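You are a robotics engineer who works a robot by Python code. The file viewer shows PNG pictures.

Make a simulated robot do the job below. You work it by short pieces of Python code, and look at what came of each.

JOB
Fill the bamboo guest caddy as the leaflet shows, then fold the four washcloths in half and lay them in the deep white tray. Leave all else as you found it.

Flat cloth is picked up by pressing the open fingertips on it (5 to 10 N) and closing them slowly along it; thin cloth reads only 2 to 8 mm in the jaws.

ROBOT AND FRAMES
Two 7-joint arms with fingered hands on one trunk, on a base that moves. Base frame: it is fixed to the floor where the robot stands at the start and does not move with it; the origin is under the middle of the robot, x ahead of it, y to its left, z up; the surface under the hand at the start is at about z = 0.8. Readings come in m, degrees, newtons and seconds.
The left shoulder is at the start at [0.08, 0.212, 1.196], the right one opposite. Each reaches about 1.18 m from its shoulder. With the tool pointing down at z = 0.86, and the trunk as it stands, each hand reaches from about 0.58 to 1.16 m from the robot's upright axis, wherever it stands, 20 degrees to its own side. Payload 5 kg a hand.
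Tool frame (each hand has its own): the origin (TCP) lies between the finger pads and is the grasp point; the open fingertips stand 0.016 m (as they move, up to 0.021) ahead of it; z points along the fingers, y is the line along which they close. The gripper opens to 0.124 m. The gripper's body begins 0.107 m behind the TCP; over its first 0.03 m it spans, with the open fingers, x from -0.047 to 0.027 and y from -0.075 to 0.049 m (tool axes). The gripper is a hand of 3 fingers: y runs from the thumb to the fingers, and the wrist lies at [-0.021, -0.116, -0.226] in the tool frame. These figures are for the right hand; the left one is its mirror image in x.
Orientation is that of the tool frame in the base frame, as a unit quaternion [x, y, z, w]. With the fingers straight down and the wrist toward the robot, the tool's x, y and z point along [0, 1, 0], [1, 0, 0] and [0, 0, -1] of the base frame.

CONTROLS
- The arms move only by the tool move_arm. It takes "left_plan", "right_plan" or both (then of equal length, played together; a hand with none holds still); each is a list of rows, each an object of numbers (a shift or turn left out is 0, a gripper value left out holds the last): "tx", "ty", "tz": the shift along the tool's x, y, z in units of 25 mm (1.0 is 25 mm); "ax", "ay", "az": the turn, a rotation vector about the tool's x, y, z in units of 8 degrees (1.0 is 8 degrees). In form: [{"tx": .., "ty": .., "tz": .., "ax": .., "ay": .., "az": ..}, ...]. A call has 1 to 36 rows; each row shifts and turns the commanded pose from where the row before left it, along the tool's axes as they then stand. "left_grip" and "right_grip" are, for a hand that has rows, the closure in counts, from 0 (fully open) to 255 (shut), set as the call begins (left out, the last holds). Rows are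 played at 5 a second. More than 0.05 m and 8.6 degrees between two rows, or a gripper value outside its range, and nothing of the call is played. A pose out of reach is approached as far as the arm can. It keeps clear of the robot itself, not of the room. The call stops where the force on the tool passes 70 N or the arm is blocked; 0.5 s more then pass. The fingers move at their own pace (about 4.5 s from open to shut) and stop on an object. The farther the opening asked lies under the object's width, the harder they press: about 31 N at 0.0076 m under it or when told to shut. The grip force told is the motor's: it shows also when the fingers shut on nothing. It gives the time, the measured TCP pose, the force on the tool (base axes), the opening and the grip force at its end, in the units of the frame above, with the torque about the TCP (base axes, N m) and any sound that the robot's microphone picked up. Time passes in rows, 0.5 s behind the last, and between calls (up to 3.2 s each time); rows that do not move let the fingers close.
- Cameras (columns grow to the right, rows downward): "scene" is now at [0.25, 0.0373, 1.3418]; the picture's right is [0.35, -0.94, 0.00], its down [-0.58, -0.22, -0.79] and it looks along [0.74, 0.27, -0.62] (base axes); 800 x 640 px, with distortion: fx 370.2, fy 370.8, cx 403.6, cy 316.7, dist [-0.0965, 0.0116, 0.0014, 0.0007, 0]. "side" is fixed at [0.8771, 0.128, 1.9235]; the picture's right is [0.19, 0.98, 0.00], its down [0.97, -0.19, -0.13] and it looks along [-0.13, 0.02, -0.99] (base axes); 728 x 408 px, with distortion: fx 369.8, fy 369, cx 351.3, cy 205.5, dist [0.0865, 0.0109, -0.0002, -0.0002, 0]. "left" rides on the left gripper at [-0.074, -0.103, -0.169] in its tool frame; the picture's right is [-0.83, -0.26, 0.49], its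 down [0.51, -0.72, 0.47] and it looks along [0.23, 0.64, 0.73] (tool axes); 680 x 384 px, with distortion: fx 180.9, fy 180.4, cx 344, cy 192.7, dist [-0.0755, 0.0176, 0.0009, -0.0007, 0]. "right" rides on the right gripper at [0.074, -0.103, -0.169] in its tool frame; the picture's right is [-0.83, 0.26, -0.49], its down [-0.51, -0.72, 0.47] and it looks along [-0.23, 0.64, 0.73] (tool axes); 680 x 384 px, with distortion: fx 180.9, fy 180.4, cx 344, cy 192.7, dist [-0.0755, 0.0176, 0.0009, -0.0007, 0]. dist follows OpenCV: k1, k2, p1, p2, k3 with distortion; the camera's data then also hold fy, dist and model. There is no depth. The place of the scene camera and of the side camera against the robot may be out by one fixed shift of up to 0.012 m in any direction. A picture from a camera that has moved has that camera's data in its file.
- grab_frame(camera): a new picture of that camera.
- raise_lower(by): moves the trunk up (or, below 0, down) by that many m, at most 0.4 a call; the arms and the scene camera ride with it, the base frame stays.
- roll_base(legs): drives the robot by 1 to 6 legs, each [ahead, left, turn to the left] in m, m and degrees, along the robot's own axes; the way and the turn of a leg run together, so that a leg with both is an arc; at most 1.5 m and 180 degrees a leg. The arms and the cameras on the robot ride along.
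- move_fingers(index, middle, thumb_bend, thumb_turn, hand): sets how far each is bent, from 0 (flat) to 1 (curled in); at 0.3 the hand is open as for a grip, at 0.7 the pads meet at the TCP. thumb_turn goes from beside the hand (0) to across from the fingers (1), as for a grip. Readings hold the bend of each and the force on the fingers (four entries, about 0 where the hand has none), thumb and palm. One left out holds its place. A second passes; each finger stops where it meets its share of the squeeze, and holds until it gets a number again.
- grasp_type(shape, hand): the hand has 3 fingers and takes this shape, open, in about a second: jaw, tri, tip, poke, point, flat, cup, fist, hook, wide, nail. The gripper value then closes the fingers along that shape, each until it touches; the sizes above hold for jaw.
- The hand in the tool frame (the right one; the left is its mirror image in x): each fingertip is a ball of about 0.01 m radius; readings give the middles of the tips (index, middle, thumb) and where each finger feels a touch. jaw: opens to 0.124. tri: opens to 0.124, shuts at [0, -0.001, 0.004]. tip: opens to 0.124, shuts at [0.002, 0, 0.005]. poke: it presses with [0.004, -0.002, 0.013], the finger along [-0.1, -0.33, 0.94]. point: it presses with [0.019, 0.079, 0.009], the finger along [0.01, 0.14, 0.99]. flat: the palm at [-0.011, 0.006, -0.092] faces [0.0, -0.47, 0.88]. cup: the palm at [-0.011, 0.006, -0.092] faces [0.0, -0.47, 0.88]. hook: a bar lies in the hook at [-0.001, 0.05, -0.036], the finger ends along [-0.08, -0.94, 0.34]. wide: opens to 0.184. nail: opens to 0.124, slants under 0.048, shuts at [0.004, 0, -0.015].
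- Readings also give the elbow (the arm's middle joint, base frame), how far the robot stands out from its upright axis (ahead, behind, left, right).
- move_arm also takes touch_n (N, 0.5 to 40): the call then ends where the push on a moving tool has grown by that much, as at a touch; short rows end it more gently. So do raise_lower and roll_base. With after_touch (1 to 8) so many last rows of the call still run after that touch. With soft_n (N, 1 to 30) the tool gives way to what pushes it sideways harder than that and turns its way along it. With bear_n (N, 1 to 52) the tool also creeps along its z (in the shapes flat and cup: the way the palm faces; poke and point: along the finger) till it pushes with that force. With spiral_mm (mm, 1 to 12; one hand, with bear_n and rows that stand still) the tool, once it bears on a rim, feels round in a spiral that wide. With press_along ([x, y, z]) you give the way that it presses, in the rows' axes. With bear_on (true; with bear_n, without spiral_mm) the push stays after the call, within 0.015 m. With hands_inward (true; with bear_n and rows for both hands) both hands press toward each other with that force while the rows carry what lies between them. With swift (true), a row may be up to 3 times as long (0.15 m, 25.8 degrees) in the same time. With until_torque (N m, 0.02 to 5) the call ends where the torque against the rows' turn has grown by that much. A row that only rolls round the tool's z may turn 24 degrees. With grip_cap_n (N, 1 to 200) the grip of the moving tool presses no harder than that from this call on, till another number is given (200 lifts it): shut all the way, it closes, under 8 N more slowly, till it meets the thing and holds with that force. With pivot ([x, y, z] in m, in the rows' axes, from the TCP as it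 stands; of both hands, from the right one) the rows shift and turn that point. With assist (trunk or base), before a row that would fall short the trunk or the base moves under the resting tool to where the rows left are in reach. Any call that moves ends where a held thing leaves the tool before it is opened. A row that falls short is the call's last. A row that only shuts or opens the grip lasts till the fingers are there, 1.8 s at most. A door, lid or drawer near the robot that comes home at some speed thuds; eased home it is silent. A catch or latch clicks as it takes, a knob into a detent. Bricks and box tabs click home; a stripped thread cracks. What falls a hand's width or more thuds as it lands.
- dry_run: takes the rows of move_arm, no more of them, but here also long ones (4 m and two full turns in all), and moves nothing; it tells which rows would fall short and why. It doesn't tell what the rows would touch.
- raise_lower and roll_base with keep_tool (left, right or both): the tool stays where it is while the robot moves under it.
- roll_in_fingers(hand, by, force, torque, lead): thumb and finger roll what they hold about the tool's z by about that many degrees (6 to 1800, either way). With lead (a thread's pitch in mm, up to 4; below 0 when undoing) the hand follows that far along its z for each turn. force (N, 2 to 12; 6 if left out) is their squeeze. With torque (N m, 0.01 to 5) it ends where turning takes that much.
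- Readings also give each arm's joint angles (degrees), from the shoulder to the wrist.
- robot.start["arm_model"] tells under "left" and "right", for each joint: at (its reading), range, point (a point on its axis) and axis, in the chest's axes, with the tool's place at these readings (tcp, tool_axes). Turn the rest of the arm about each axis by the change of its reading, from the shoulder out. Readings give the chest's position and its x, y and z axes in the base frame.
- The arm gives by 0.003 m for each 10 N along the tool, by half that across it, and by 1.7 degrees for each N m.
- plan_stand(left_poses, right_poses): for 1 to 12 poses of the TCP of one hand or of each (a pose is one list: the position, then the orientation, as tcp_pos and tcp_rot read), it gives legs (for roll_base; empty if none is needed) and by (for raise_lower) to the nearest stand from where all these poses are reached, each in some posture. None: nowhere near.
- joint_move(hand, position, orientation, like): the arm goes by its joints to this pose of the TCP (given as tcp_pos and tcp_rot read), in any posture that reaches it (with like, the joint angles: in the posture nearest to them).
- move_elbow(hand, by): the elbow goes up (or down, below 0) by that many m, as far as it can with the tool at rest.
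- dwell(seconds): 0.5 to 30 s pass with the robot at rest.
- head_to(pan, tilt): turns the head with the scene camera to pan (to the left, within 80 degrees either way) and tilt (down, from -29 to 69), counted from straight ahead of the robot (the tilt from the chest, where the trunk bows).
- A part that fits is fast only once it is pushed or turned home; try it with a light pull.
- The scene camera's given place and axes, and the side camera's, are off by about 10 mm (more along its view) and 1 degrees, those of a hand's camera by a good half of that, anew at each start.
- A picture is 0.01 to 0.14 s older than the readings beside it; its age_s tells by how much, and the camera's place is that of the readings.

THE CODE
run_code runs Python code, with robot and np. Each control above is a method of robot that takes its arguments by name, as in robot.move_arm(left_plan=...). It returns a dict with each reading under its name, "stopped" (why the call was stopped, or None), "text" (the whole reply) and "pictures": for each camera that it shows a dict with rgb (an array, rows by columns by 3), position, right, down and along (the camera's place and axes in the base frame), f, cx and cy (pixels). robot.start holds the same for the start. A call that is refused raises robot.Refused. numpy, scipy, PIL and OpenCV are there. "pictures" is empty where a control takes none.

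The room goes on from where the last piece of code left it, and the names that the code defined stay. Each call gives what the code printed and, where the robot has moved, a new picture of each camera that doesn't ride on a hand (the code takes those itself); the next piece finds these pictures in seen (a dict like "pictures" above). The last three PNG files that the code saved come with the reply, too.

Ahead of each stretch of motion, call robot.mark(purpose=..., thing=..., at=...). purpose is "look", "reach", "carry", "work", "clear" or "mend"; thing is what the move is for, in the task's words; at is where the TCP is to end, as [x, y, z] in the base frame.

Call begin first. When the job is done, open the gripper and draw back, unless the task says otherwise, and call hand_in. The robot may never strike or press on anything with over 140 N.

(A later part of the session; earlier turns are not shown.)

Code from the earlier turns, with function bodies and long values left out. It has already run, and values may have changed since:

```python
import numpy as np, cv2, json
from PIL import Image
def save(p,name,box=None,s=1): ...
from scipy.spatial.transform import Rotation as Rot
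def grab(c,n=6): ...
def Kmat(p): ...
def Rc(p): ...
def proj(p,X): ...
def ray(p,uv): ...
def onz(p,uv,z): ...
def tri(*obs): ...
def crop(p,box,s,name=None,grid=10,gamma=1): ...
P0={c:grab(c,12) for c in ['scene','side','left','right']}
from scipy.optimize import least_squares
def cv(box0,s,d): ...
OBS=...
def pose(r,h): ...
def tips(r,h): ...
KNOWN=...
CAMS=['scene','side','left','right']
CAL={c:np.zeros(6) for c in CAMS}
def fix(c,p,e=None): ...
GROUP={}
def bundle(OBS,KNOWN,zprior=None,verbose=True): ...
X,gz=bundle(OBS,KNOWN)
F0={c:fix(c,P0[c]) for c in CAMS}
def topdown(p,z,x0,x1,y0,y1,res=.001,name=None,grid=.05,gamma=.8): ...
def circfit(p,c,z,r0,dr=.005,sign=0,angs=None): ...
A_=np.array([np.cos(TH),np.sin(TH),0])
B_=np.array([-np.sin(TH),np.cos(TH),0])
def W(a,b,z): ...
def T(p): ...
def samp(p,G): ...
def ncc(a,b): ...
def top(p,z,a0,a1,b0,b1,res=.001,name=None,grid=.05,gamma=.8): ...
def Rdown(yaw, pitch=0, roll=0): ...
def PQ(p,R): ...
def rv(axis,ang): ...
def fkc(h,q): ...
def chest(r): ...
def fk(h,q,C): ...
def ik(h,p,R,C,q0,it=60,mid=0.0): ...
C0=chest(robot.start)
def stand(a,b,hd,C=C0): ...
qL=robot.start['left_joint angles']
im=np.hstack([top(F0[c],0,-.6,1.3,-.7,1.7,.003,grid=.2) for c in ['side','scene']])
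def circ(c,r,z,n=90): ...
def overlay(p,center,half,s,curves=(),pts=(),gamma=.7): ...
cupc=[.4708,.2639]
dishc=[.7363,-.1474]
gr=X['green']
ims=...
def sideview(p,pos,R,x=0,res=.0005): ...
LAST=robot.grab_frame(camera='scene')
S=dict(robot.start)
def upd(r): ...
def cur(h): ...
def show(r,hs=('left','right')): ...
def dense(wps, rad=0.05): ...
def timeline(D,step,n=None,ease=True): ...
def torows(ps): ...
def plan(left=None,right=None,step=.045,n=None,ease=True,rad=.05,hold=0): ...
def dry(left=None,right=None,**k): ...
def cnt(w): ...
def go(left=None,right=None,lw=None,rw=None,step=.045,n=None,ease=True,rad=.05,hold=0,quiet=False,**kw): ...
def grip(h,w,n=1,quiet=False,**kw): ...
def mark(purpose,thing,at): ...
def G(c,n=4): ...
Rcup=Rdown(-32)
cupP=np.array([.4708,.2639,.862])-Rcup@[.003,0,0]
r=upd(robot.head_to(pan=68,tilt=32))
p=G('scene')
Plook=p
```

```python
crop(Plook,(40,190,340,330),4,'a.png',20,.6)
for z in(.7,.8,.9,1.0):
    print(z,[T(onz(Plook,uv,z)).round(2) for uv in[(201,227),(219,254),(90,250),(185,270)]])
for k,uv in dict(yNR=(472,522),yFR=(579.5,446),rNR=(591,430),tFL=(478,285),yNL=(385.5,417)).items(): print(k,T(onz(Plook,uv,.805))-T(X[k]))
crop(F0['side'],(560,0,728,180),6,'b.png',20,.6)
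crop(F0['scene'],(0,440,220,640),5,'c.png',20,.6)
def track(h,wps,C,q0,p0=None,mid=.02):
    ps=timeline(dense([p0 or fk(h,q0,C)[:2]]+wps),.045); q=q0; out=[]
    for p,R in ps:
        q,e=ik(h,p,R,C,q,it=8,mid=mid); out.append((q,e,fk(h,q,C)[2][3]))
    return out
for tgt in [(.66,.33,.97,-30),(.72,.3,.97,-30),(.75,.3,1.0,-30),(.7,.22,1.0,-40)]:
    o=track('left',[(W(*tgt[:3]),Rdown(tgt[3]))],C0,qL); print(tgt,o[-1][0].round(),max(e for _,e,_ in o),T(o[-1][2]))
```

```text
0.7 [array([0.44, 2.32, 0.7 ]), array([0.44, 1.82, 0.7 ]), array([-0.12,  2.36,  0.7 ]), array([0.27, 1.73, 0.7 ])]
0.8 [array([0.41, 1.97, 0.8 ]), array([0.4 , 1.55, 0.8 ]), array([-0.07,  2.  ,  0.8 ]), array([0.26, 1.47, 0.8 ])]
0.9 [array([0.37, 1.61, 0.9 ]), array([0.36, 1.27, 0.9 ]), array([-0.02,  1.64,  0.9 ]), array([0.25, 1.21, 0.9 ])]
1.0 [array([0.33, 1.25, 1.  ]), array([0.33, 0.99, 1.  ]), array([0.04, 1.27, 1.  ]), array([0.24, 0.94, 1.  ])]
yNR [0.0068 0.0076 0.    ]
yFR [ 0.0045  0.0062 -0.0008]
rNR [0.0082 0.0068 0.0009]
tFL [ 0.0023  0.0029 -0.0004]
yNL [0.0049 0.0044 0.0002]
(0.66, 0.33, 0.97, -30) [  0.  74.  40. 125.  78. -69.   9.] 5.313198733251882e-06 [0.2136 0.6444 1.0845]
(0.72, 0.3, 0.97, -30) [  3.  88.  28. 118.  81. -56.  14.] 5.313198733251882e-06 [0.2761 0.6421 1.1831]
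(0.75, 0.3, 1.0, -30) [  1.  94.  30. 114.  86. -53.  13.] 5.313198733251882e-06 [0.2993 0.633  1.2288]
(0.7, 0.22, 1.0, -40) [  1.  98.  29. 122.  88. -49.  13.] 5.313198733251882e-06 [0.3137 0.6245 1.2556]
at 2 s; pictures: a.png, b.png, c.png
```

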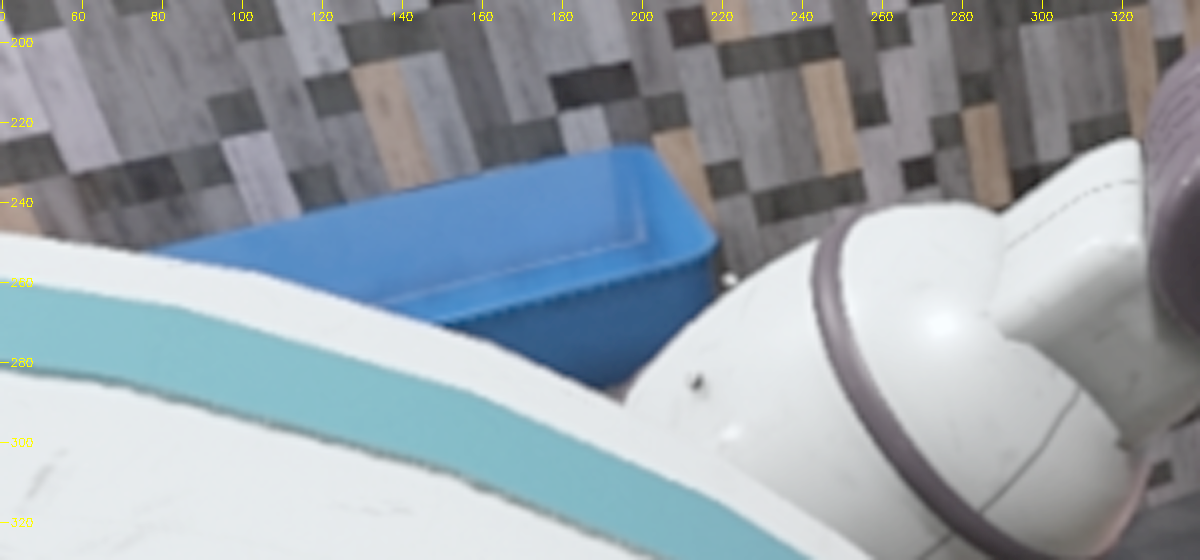

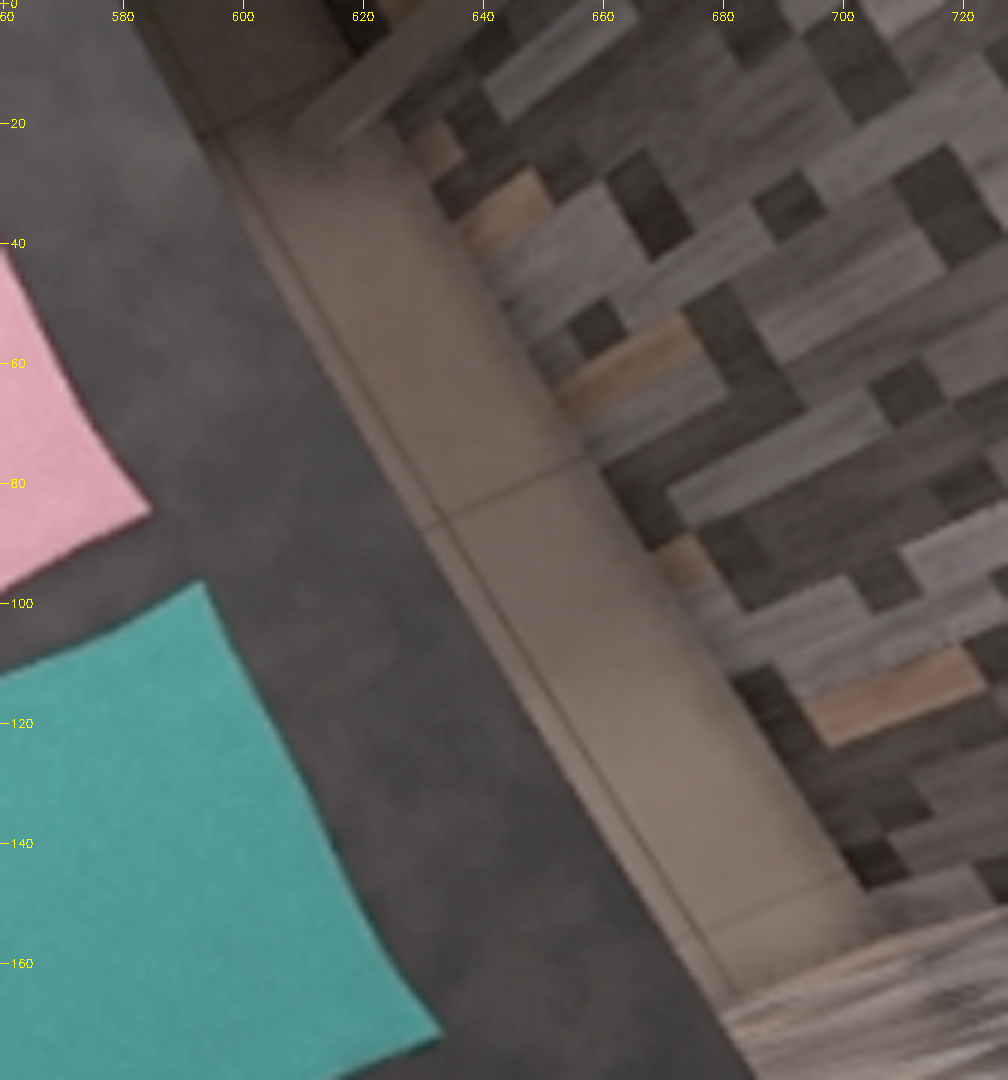

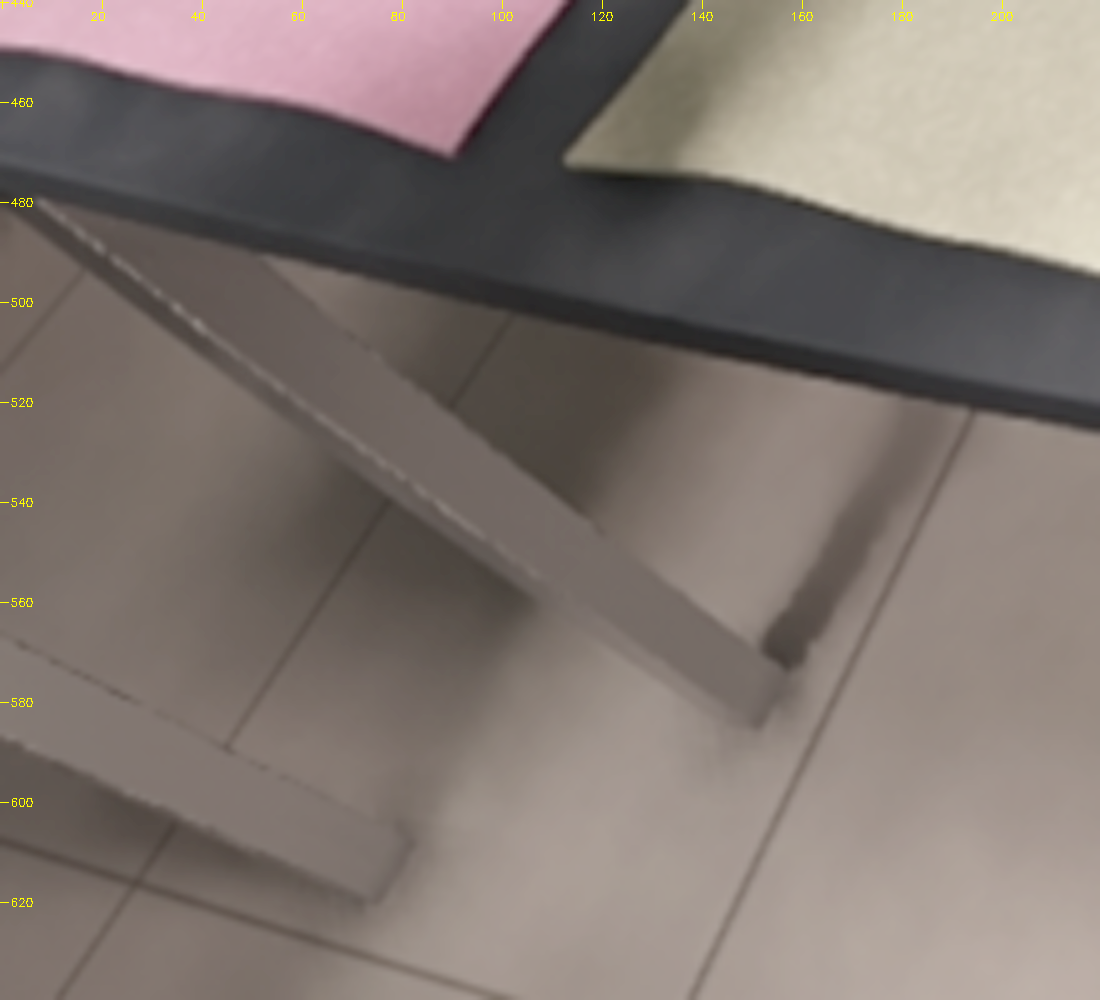

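```python
for yaw in(-55,-65,-75,-85):
    Rcup=Rdown(yaw); cupP=np.array([.4708,.2639,.862])-Rcup@[.003,0,0]
    print(yaw); dry(left=[(cupP+[0,0,.085],Rcup),(cupP,Rcup)])
    o=track('left',[(cupP+[0,0,.085],Rcup),(cupP,Rcup)],C0,qL); print(o[-1][0].round(),max(q[3] for q,e,_ in o),T(o[-1][2]))
```

```text
-55
dry 9 rows: left hand would fall short: row 3, 4 (row 3: joint 4 at its end (1 is at the shoulder); short by 0.012 m and 2.0 degrees; another posture of the arm reaches the last pose; with assist the robot looks for a place from which the rows are in reach)
left fingertips at the last pose, as now bent (base frame): [[0.517, 0.208, 0.858], [0.533, 0.227, 0.857], [0.414, 0.308, 0.86]]
[ -4.  94.  14. 143.  60. -40.  24.] 143.0 [0.2989 0.6341 1.2116]
-65
dry 10 rows: every row is in reach
left fingertips at the last pose, as now bent (base frame): [[0.506, 0.201, 0.858], [0.526, 0.217, 0.857], [0.423, 0.318, 0.86]]
[ -5.  95.  15. 140.  73. -37.   6.] 143.0 [0.3019 0.6328 1.2151]
-75
dry 12 rows: every row is in reach
left fingertips at the last pose, as now bent (base frame): [[0.495, 0.196, 0.858], [0.517, 0.208, 0.857], [0.433, 0.325, 0.86]]
[ -7.  97.  17. 138.  86. -36. -13.] 142.4453976154607 [0.3134 0.6274 1.229 ]
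-85
dry 13 rows: every row is in reach
left fingertips at the last pose, as now bent (base frame): [[0.483, 0.193, 0.858], [0.507, 0.201, 0.857], [0.444, 0.331, 0.86]]
[ -9. 100.  19. 135. 100. -36. -31.] 141.59114699797644 [0.3305 0.6181 1.2482]
at 2 s; pictures: scene, side
```

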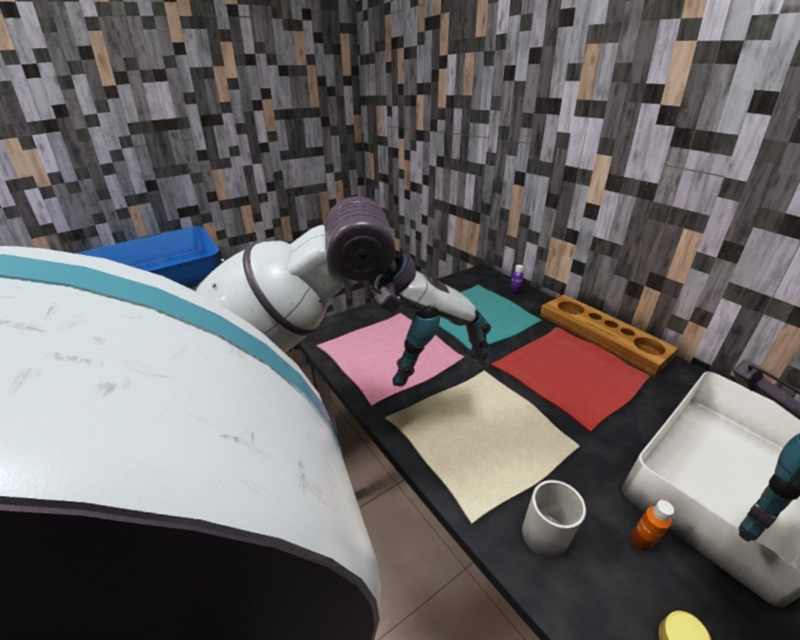

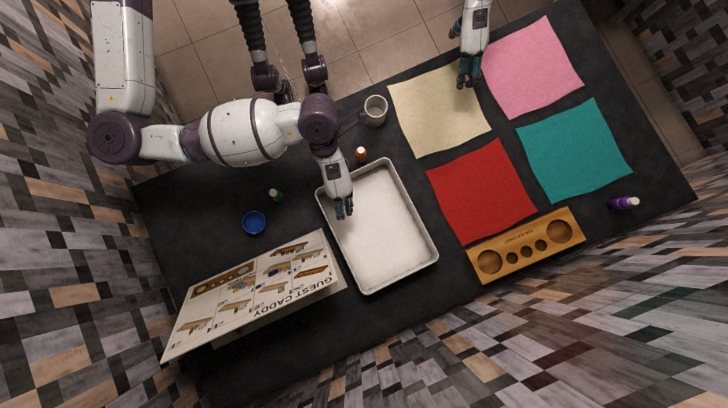

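```python
Rcup=Rdown(-72); cupP=np.array([.4708,.2639,.862])-Rcup@[.003,0,0]
mark('reach','white cup',cupP)
r=go(left=[(cupP+[0,0,.085],Rcup,.04),(cupP+[0,0,.05],Rcup)],lw=.098)
pl=G('left'); ps=G('side'); pc=G('scene')
print(S['left_fingertips'],S['chest position'])
print('cup by left cam',circfit(pl,cupc,.8848,.034,sign=-1))
tp=tips(S,'left')
Image.fromarray(np.hstack([overlay(pl,[*cupc,.885],80,4,[circ(cupc,.034,.885,40),circ(cupc,.034,.803,40)],tp),overlay(ps,[*cupc,.885],40,8,[circ(cupc,.034,.885,40)],tp)])).save('a.png')
```

```text
t 4.1 stopped: None
left T [0.5181 0.1378 0.9114] yaw -72.1 z [-0.002 -0.    -1.   ] F [0.1 0.1 0.1] w 0.0986 g 0.2 ff [0.0, 0.0, 0.1, 0.1, 0.1, 0.0] q [  5  93  14 140  89 -44  -9] elb [0.29 0.64 1.21]
  > left joints allow a turn about the tool's z of: [110.0, -10.0]
[[-0.0082, 0.0573, 0.0054], [0.0147, 0.0571, 0.0053], [-0.0002, -0.0597, 0.0036]] [0.0627, -0.0002, 1.2062]
cup by left cam (array([0.4632, 0.2625]), np.float64(0.0656), 0.0015)
at 4 s; pictures: scene, side, a.png
```

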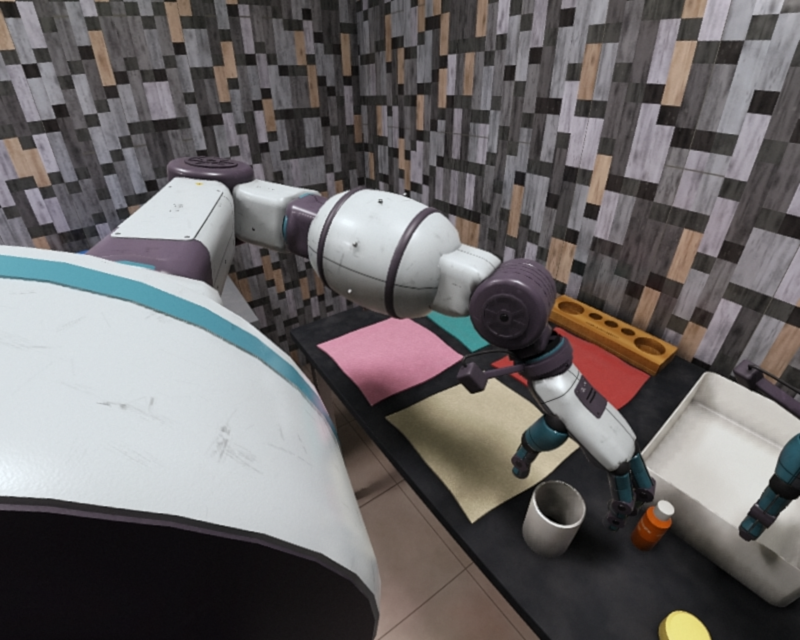

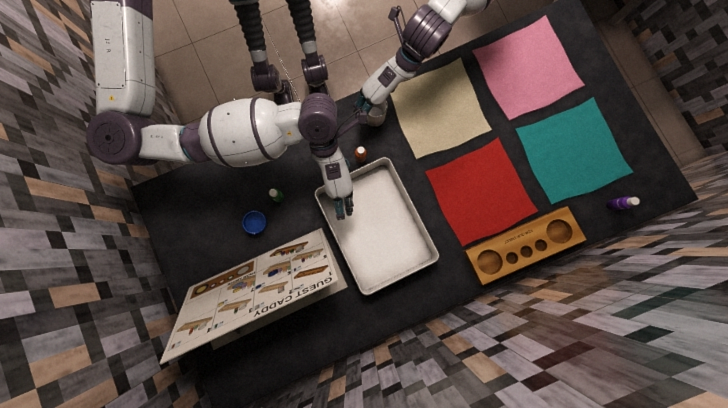

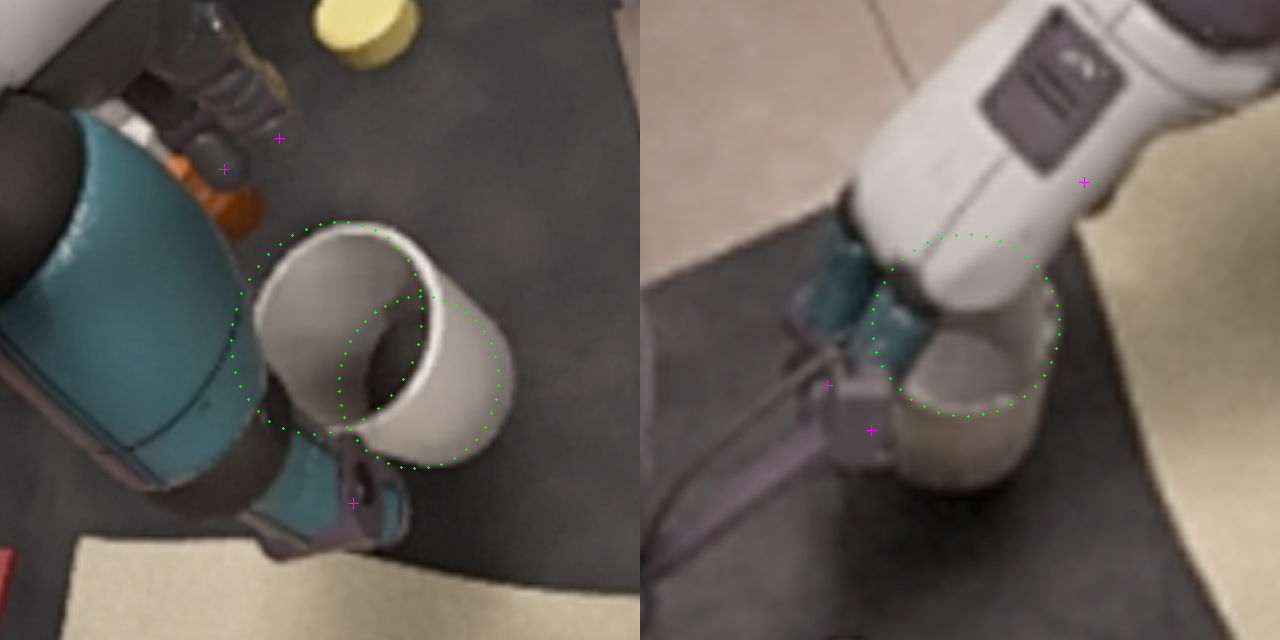

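```python
Pl1=pl['raw']; Pc1=pc['raw']; Ps1=ps['raw']; S1=dict(S)
crop(pl,(0,0,680,384),2.2,'a.png',20,.7)
Image.fromarray(np.hstack([overlay(Pl1,tp[0],30,12,[],tp),overlay(Pl1,tp[2],30,12,[],tp)])).save('b.png')
Image.fromarray(np.hstack([overlay(pc,tp[0],40,9,[],tp),overlay(pc,tp[2],40,9,[circ(cupc,.034,.885,40)],tp)])).save('c.png')
print(proj(Pl1,tp),proj(pl,tp),proj(pc,tp))
```

```text
[[335.7455 192.3552]
 [322.2466 200.7239]
 [356.0369 282.6364]] [[337.6877 196.4283]
 [324.0207 204.3327]
 [356.1731 287.8689]] [[608.5389 530.8251]
 [612.597  515.4562]
 [519.3755 477.4567]]
at 4 s; pictures: a.png, b.png, c.png
```

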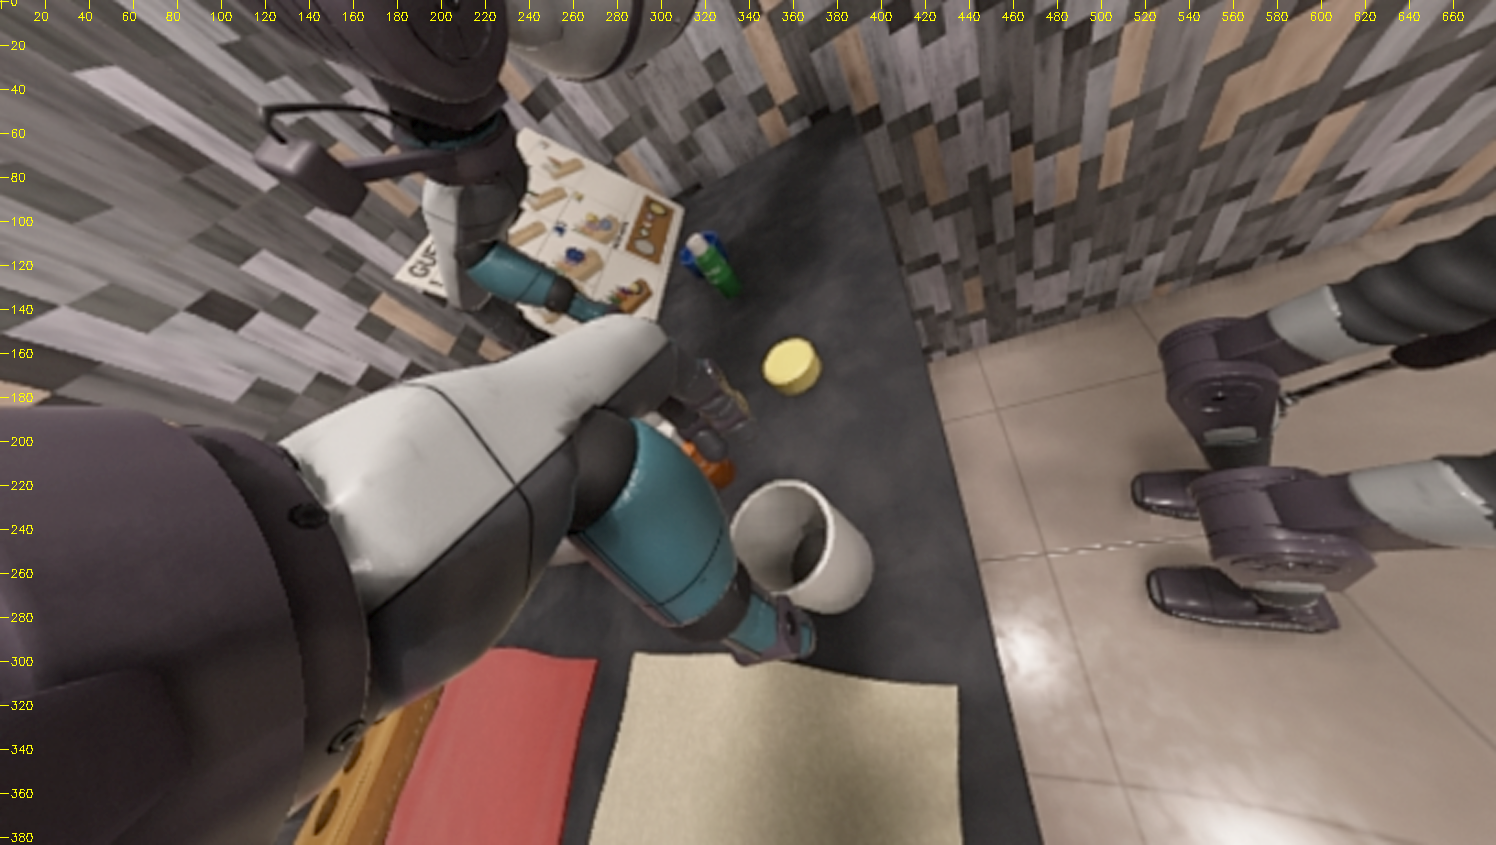

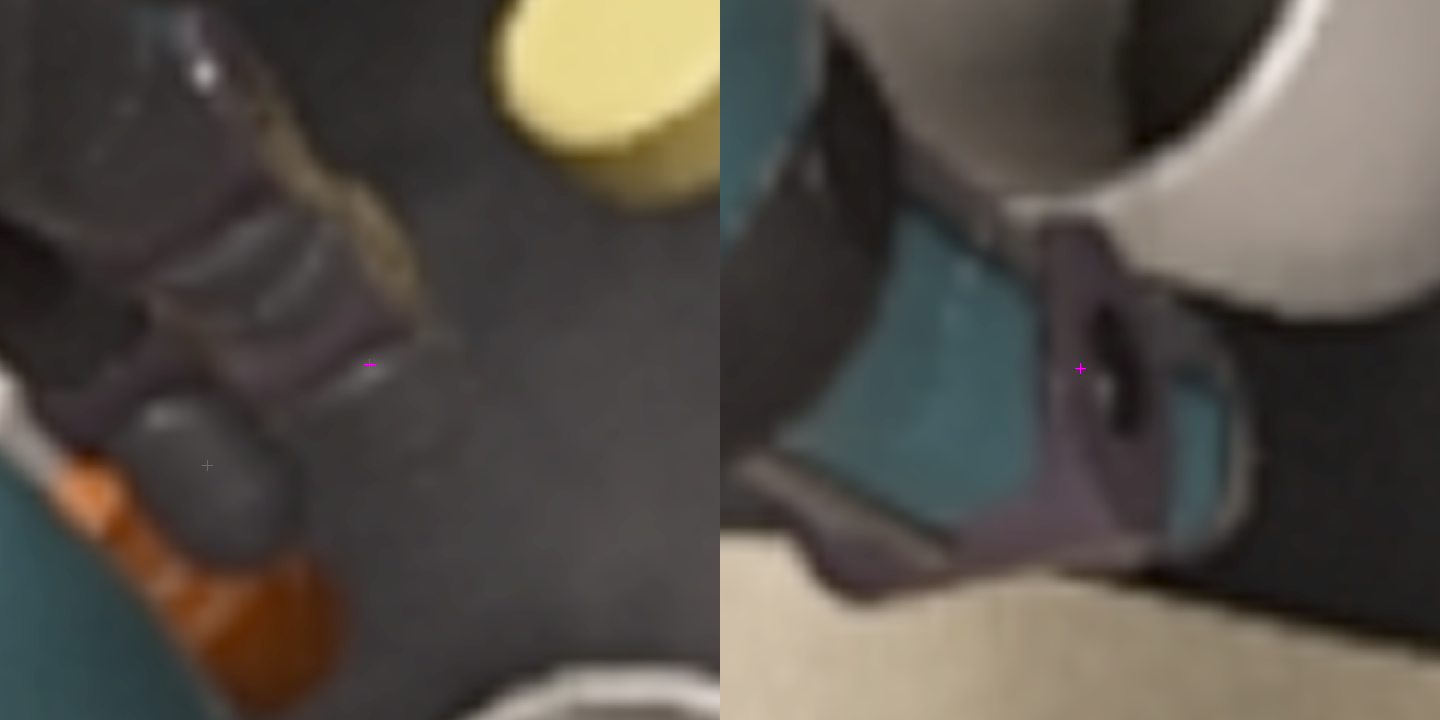

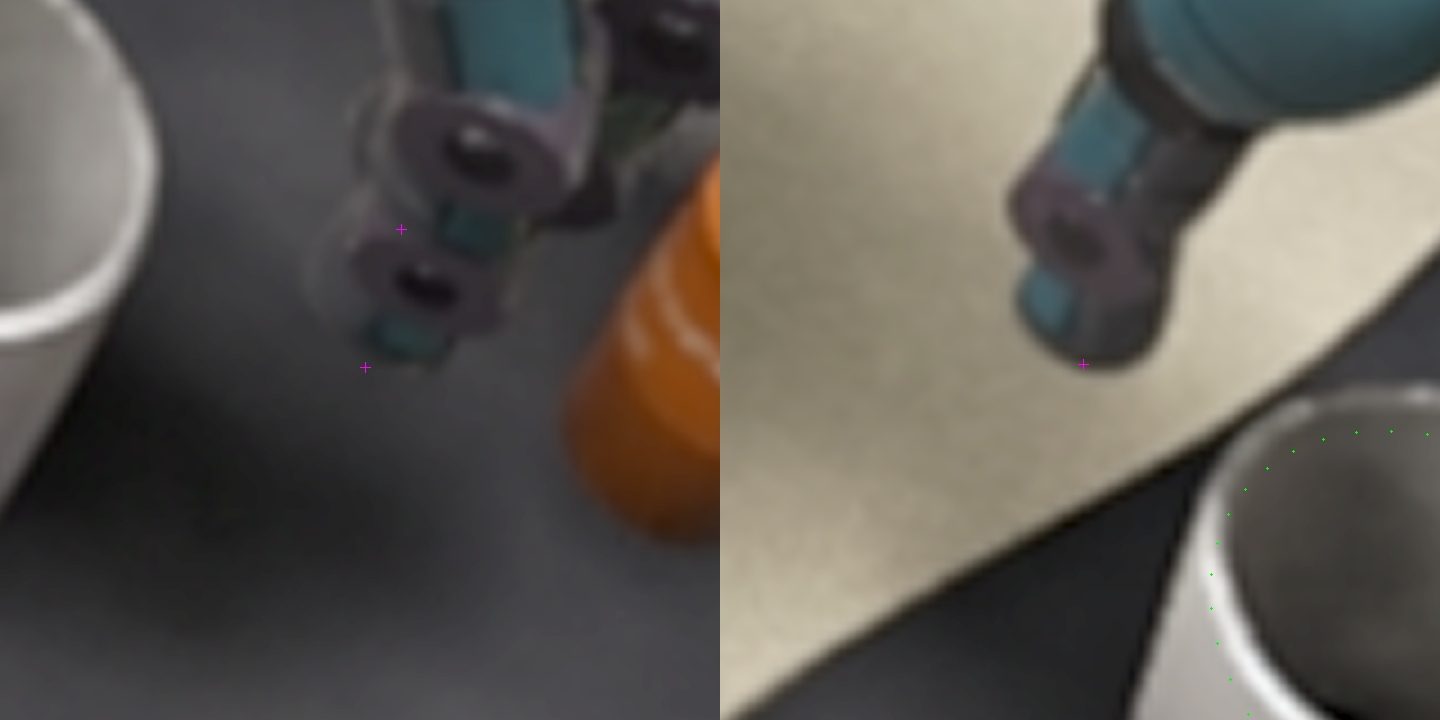

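```python
def patch(p,Xc,half,res=.001):
    u=np.arange(-half,half+res/2,res); aa,bb=np.meshgrid(u,u,indexing='ij')
    return samp(p,np.asarray(Xc)+np.stack([aa,bb,0*aa],-1)).astype(np.float32)
def match(p,ref,Xc,half=.022,search=.016):
    a=patch(ref,Xc,half); b=patch(p,Xc,half+search)
    f=lambda im:cv2.GaussianBlur(im,(0,0),1.5)
    m=cv2.matchTemplate(f(b),f(a),cv2.TM_CCOEFF_NORMED); i,j=np.unravel_index(m.argmax(),m.shape)
    if min(i,j)==0 or max(i,j)==m.shape[0]-1: return None,0,None
    d=lambda l,c,r:.5*(l-r)/(l-2*c+r)
    sh=np.array([i+d(*m[i-1:i+2,j]),j+d(*m[i,j-1:j+2])])*.001-search
    return proj(p,np.asarray(Xc)+[*sh,0]),float(m.max()),sh
SH=np.zeros(3); ARM={}
def fix(c,p,e=None,sh=None,arm=None):
    e=CAL[c] if e is None else e
    q=dict(p); R=Rc(p); pos=p['position']+R.T@e[:3]; R2=Rot.from_rotvec(e[3:]).as_matrix().T@R
    if c=='scene': pos=pos+(SH if sh is None else sh)
    if arm is not None:
        pv,d=arm; Q=Rot.from_rotvec(d[3:]).as_matrix(); pos=pv+Q@(pos-pv)+d[:3]; R2=R2@Q.T
    q['position']=pos; q['right'],q['down'],q['along']=R2; return q
# states: key->(pivot); OBS entries: cam,pic,name,uv,sigma,statekey ; KNOWN: cam,pic,point,uv,sigma,statekey of point,statekey of cam
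PIV={'L0':pose(robot.start,'left')[0],'R0':pose(robot.start,'right')[0],'L1':pose(S1,'left')[0]}
OBS=[(*o[:5],{'left':'L0','right':'R0'}.get(o[0])) for o in OBS]
KNOWN=[(*k[:5],s,None) for k,s in zip(KNOWN,['R0','R0','R0','L0','L0','L0','R0'])]
tp=tips(S1,'left')
KNOWN+=[('left',Pl1,tp[0],(335.8,194.0),1.5,'L1','L1'),('left',Pl1,tp[1],(322.7,201.8),1.,'L1','L1'),('left',Pl1,tp[2],(359.5,286),2,'L1','L1'),
 ('scene',Pc1,tp[2],(520.6,469.6),1.5,'L1',None),('scene',Pc1,tp[0],(610.5,522.5),2.5,'L1',None)]
def addauto(c,raw,keys,st=None,thr=.9):
    p=fix(c,raw)
    for k in keys:
        uv,sc,sh=match(p,F0['side'],X[k])
        print(c,k,None if uv is None else (round(sc,2),sh),end='; ')
        if sc>thr: OBS.append((c,raw,k,uv,.6,st))
    print()
addauto('left',Pl1,['yFR','yNR','rNR'],'L1')
c_=circfit(fix('left',Pl1),[.4632,.2625],.8848,.034,sign=-1,angs=np.arange(90,330,6)); print(c_)
c2=circfit(fix('left',Pl1),[.527,.083],.828,.026,sign=-1); print(c2)
OBS+=[('left',Pl1,'green',(697/2.2-.5,241/2.2-.5),1,'L1'),('left',Pl1,'soap',(790/2.2-.5,362/2.2-.5),1,'L1'),('left',Pl1,'cup',(353.4,244.0),1,'L1')]
addauto('scene',Plook['raw'],['yFR','yNR','yNL','yFL','rNR','rNL','rFL','tFL','pNR','pNL','h1','h3','h5'])
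OBS+=[('scene',Plook['raw'],'cup',(557.5,504),1,None),('scene',Plook['raw'],'orange',(664.5,508.5),1,None),('scene',Plook['raw'],'purple',(519.3,266.5),1,None)]
def bundle(zprior=None,verbose=True):
    global SH,X,gz
    names=sorted({o[2] for o in OBS if sum(1 for q in OBS if q[2]==o[2])>1 or o[2] in GROUP})
    gs=sorted(set(GROUP.values())); sts=sorted(PIV)
    X0=[X[k] if k in X else tri(*[(fix(o[0],o[1]),o[3]) for o in OBS if o[2]==k])[0] for k in names]
    x0=np.r_[np.concatenate([CAL[c] for c in CAMS]),SH,np.concatenate([ARM.get(s,np.zeros(6)) for s in sts]),[gz[g] for g in gs],np.ravel(X0)]
    sig=dict(scene=[.007,.007,.01]+[.012]*3,side=[.01,.01,.013]+[.012]*3,left=[.003,.003,.005]+[.008]*3,right=[.003,.003,.005]+[.008]*3)
    byp={}
    for o in OBS:
        if o[2] in names: byp.setdefault(id(o[1]),[]).append(o)
    def unpack(x):
        E={c:x[6*i:6*i+6] for i,c in enumerate(CAMS)}; sh=x[24:27]; n=27+6*len(sts); Ar=dict(zip(sts,x[27:n].reshape(-1,6)))
        return E,sh,Ar,dict(zip(gs,x[n:n+len(gs)])),dict(zip(names,x[n+len(gs):].reshape(-1,3)))
    def res(x,show=False):
        E,sh,Ar,g,Y=unpack(x)
        r=[E[c]/sig[c] for c in CAMS]+[sh/.006]+[Ar[s]/([.0025]*3+[.004]*3) for s in sts]
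        cam=lambda c,p,s:fix(c,p,E[c],sh,(PIV[s],Ar[s]) if s else None)
        for os_ in byp.values():
            c,p=os_[0][:2]; d=proj(cam(c,p,os_[0][5]),[Y[o[2]] for o in os_])-np.array([o[3] for o in os_])
            r.append((d/np.array([o[4] for o in os_])[:,None]).ravel())
            if show: print(c,os_[0][5],{o[2]:tuple(np.round(dd,1).tolist()) for o,dd in zip(os_,d) if np.abs(dd).max()>1}, 'rms',d.std().round(2))
        for c,p,P_,uv,s,s1,s2 in KNOWN:
            P2=PIV[s1]+Rot.from_rotvec(Ar[s1][3:]).apply(P_-PIV[s1])+Ar[s1][:3]
            d=proj(cam(c,p,s2),P2)-uv; r.append(d/s)
            if show: print('known',c,s1,d.round(1),end='; ')
        r.append([(Y[k][2]-g[GROUP[k]])/(.0015 if GROUP[k]=='cloth' else .0005) for k in names if k in GROUP])
        if zprior: r.append([(g[k]-z)/s for k,(z,s) in zprior.items()])
        return np.concatenate(r)
    x=least_squares(res,x0,loss='soft_l1',x_scale=.01,max_nfev=30).x
    if verbose: res(x,True)
    E,SH,Ar,gz,X=unpack(x); CAL.update(E); ARM.update(Ar)
    if verbose:
        print('\n',gz,'SH',SH)
        for c in CAMS: print(c,CAL[c][:3],np.degrees(CAL[c][3:]).round(2))
        for s in sts: print(s,T(ARM[s][:3]),np.degrees(ARM[s][3:]).round(2))
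    F0.update({c:fix(c,P0[c],arm={'left':(PIV['L0'],ARM['L0']),'right':(PIV['R0'],ARM['R0'])}.get(c)) for c in CAMS})
bundle()
for k in['cup','h1','h2','h5','green','purple','dish']: print(k,T(X[k]))
```

```text
left yFR (1.0, array([-0.013, -0.002])); left yNR (0.97, array([-0.0074, -0.0017])); left rNR (0.94, array([-0.0138, -0.0033])); 
(array([0.4636, 0.2631]), np.float64(0.0664), 0.0005)
(array([0.5271, 0.0882]), np.float64(0.0515), 0.0008)
scene yFR (1.0, array([0.0039, 0.0079])); scene yNR (0.95, array([0.0024, 0.0079])); scene yNL (0.28, array([-0.0033,  0.0146])); scene yFL (0.99, array([0.0036, 0.0087])); scene rNR (0.95, array([0.0043, 0.0073])); scene rNL (0.94, array([0.0036, 0.008 ])); scene rFL (0.78, array([0.0082, 0.0094])); scene tFL (0.96, array([0.0048, 0.0101])); scene pNR None; scene pNL (0.99, array([-0.0005,  0.0098])); scene h1 (0.67, array([0.0061, 0.0103])); scene h3 (0.97, array([0.0064, 0.008 ])); scene h5 (0.67, array([0.0038, 0.0085])); 
side None {} rms 0.2
scene None {} rms 0.2
left L0 {'cup': (-1.1, -0.3)} rms 0.35
right R0 {} rms 0.17
left L1 {'cup': (1.2, -1.1)} rms 0.56
scene None {'purple': (0.1, -1.2)} rms 0.36
known scene R0 [ 0.1 -1.8]; known scene R0 [ 0.1 -1.3]; known scene R0 [ 0.1 -0.4]; known scene L0 [ 1.4 -1.5]; known scene L0 [ 1.7 -0.8]; known side L0 [-0.4 -0.1]; known side R0 [0.1 0.1]; known left L1 [1.7 0.2]; known left L1 [1.2 0.6]; known left L1 [-2.5 -0.6]; known scene L1 [ 0.9 -0. ]; known scene L1 [ 0.2 -1.3]; 
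 {'bottle': np.float64(0.8848810118751841), 'caddy': np.float64(0.8276972164072598), 'cloth': np.float64(0.800175378742298)} SH [ 0.0003 -0.0016 -0.0055]
scene [-0.0046  0.014  -0.0012] [-0.19 -0.19  0.34]
side [-0.0053  0.0024 -0.    ] [-0.1  -0.37 -0.28]
left [-0.0012 -0.0015  0.0003] [ 0.24 -0.29 -0.71]
right [-0.0004 -0.0003  0.0071] [-0.52  0.27  0.94]
L0 [-0.0004  0.0003  0.0009] [-0.16 -0.03  0.15]
L1 [0.0011 0.0004 0.0035] [-0.02 -0.14  0.  ]
R0 [-0.0006 -0.0001 -0.0044] [-0.01  0.02 -0.21]
cup [0.5183 0.1417 0.8802]
h1 [1.0691 0.4651 0.8278]
h2 [1.0834 0.4001 0.8277]
h5 [1.066  0.2486 0.8277]
green [ 0.627  -0.2338  0.8848]
purple [1.0674 0.6485 0.8849]
dish [ 0.6732 -0.3256  0.8292]
at 4 s; pictures: none, as the robot has not moved
```

```python
pl=fix('left',Pl1)
c_=circfit(pl,[.4636,.2631],.8767,.034,sign=-1,angs=np.arange(90,330,6)); print(c_,X['cup']-ARM['L1'][:3])
cc=(np.array([*c_[0],0])+X['cup']-ARM['L1'][:3])/2; cc[2]=.857
cupP=cc-Rcup@[.0025,-.001,0]
r=go(left=[(cupP,Rcup)],step=.025)
r=grip('left',0,n=2,grip_cap_n=14)
print(S['left_fingertips'])
```

```text
(array([0.4681, 0.2643]), np.float64(0.0682), 0.0005) [0.4662 0.2647 0.8766]
t 5.4 stopped: None
left T [0.5158 0.1398 0.8574] yaw -72.1 z [-0.004 -0.    -1.   ] F [ 0.2 -0.   0.2] w 0.0986 g 0.0 ff [0.1, 0.0, 0.0, 0.1, 0.1, 0.1] q [ -4  97  13 138  82 -35  -8] elb [0.31 0.63 1.23]
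  > left joints allow a turn about the tool's z of: [120.0, -20.0]
t 8.0 stopped: None
left T [0.516  0.1398 0.8577] yaw -72.1 z [-0.002 -0.    -1.   ] F [ 0.2 -0.   0.2] w 0.058 g 14.0 ff [8.3, 4.3, 0.0, 0.1, 14.1, 0.0] q [ -4  97  13 138  82 -35  -8] elb [0.31 0.63 1.23]
  > left joints allow a turn about the tool's z of: [120.0, -20.0]
[[-0.009, 0.0371, 0.0046], [0.0156, 0.0378, 0.0037], [-0.0009, -0.0418, 0.004]]
at 8 s; pictures: scene, side
```

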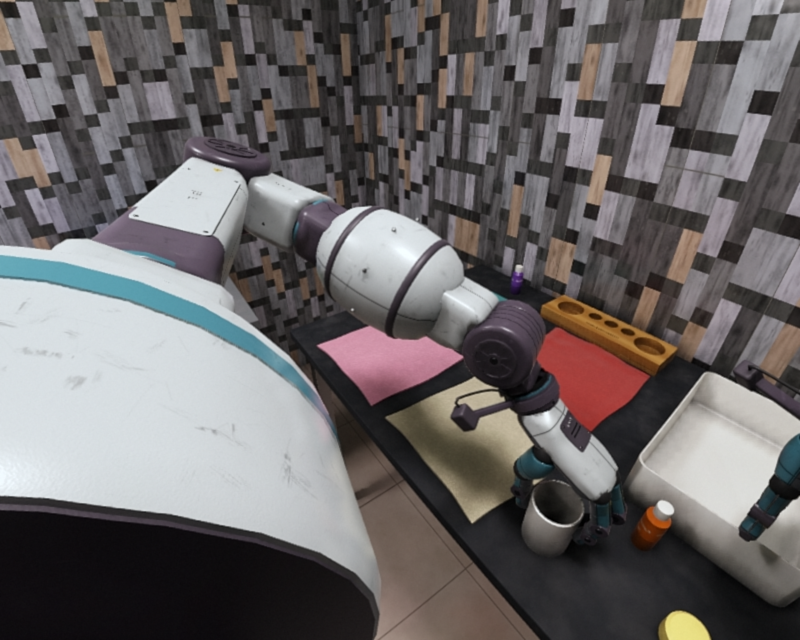

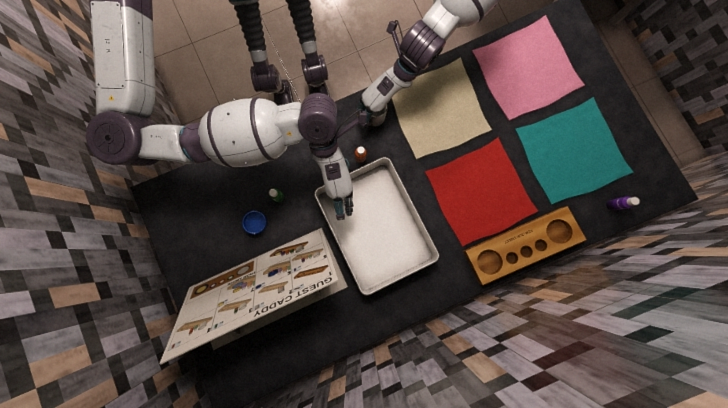

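```python
Sg=dict(S); Pg=G('left')
p,R=cur('left')
wps=[(p+[0,0,.09],R,.05),(W(.80,.24,.96),Rdown(-30))]
dry(left=wps)
mark('carry','white cup',W(1.069,.465,.87))
r=go(left=wps,step=.04)
print(S['left_fingertips'])
if not r['stopped']:
    r=upd(robot.roll_base(legs=[[.031,.411,9.3]],keep_tool='right')); show(r)
    print(S['robot x, y, heading'],S['chest position'],S['chest axes'])
    r=upd(robot.head_to(pan=0,tilt=36))
```

```text
dry 11 rows: every row is in reach
left fingertips at the last pose, as now bent (base frame): [[0.748, 0.412, 0.956], [0.755, 0.436, 0.957], [0.674, 0.441, 0.956]]
t 10.8 stopped: None
left T [0.7999 0.2414 0.9603] yaw -29.5 z [-0.002 -0.001 -1.   ] F [ 0.3  0.1 -0.7] w 0.0574 g 13.9 ff [8.3, 4.3, 0.0, 0.0, 14.1, 0.1] q [ -6 113  22 109  89 -34  22] elb [0.38 0.57 1.34]
  > left joints allow a turn about the tool's z of: [180.0, -160.0]
[[-0.009, 0.0371, 0.0046], [0.0161, 0.0361, 0.0051], [-0.0009, -0.0418, 0.004]]
t 19.6 stopped: None
left T [0.846  0.7708 0.9605] yaw -20.1 z [ 0.004  0.005 -1.   ] F [ 0.1 -0.2 -0.6] w 0.0571 g 13.7 ff [8.5, 6.4, 0.0, 0.1, 14.1, 0.0] q [ -6 113  22 109  88 -33  22] elb [0.38 1.03 1.34]
right T [ 0.7025 -0.05    0.9338] yaw -13.5 z [ 0.003 -0.001 -1.   ] F [ 0.3  0.  -0.1] w 0.1238 g 0.1 ff [0.0, 0.1, 0.1, 0.1, 0.1, 0.0] q [ 96  82 -69 126  54 -68  59] elb [ 0.22 -0.29  1.17]
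[-0.0037, 0.4137, 9.4] [0.0569, 0.4228, 1.2067] [[0.8521, 0.1424, -0.5036], [-0.1648, 0.9863, 0.0001], [0.4968, 0.0829, 0.8639]]
at 21 s; pictures: scene, side
```

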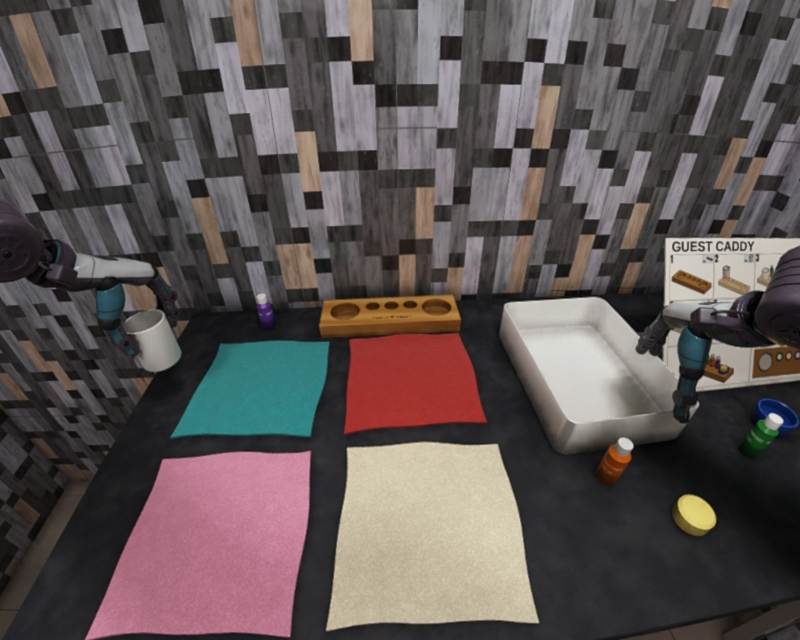

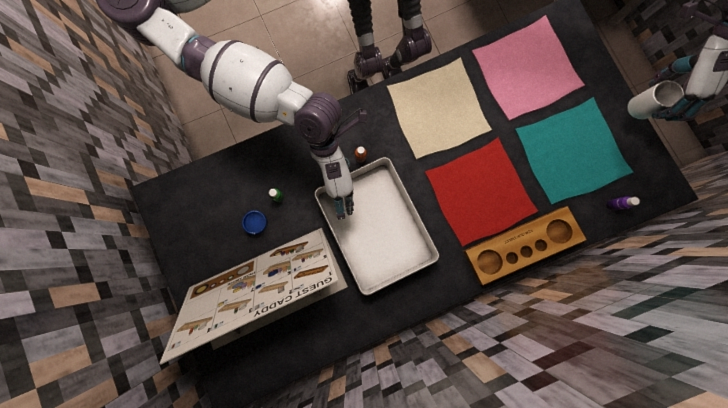

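```python
pc=G('scene',8); pl=G('left',6); ps=G('side',8); pr=G('right',6); S2=dict(S)
addauto('scene',pc['raw'],['yFR','yNR','yNL','yFL','rNR','rNL','rFL','rFR','tFL','tFR','tNL','tNR','pFR','pFL','h2','h3','h4'])
PIV['L2']=cur('left')[0]; PIV['R2']=cur('right')[0]
addauto('left',pl['raw'],['rNR','rNL','rFL','rFR','tFR','tNR','yFL','pFR','h2','h3','h4'],'L2')
addauto('right',pr['raw'],['rNR','rFR','yFR'],'R2')
def cyl(c,ax,r,h,n=40):
    ax=np.array(ax,float); ax/=np.linalg.norm(ax); u=np.cross(ax,[1,0,0]); u/=np.linalg.norm(u); v=np.cross(ax,u); t=np.linspace(0,2*np.pi,n)
    C=np.array(c)+r*(np.outer(np.cos(t),u)+np.outer(np.sin(t),v)); return [C,C+ax*h]
p,R=cur('left'); cupT=np.array([.0025,-.0012,-.019])
cv_=cyl(p+R@cupT,R[:,2],.034,.082)
Image.fromarray(np.hstack([overlay(q,p+R@[0,0,.02],h,240/h,cv_,tips(S,'left')) for q,h in((pl,60),(pc,48),(ps,40))])).save('a.png')
crop(pr,(0,0,680,384),2.2,'b.png',20,.7)
crop(pc,(640,220,800,480),5,'c.png',20,.8)
```

```text
scene yFR (0.99, array([-0.0012,  0.0005])); scene yNR (0.89, array([-0.001 , -0.0003])); scene yNL (0.16, array([-0.0041,  0.0054])); scene yFL (1.0, array([-0.001 ,  0.0004])); scene rNR (0.97, array([-0.0012, -0.0005])); scene rNL (0.99, array([-0.0009,  0.0001])); scene rFL (0.86, array([0.0002, 0.0006])); scene rFR (0.78, array([-0.0009, -0.001 ])); scene tFL (0.99, array([-0.0002,  0.0002])); scene tFR (0.92, array([-0.0012, -0.    ])); scene tNL (0.99, array([-0.0014,  0.0007])); scene tNR (0.99, array([-0.0013, -0.0001])); scene pFR (0.99, array([0.0003, 0.0004])); scene pFL (1.0, array([-0.0003,  0.0009])); scene h2 (0.97, array([ 0.0001, -0.0008])); scene h3 (0.97, array([-0.0005, -0.0008])); scene h4 (0.97, array([-0.0003, -0.0009])); 
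left rNR None; left rNL (0.98, array([-0.0027,  0.0023])); left rFL (0.9, array([-0.0071,  0.0031])); left rFR (0.73, array([-0.0092,  0.0051])); left tFR (0.94, array([-0.0073,  0.0015])); left tNR (0.99, array([-0.0031,  0.0016])); left yFL (1.0, array([-0.0041,  0.0023])); left pFR (0.99, array([-0.0027, -0.0001])); left h2 (0.97, array([-0.0082,  0.0025])); left h3 (0.97, array([-0.0086,  0.003 ])); left h4 (0.97, array([-0.0092,  0.0039])); 
right rNR (0.97, array([0.0014, 0.0046])); right rFR (0.8, array([0.0043, 0.0047])); right yFR (1.0, array([0.0002, 0.0041]));
at 21 s; pictures: a.png, b.png, c.png
```

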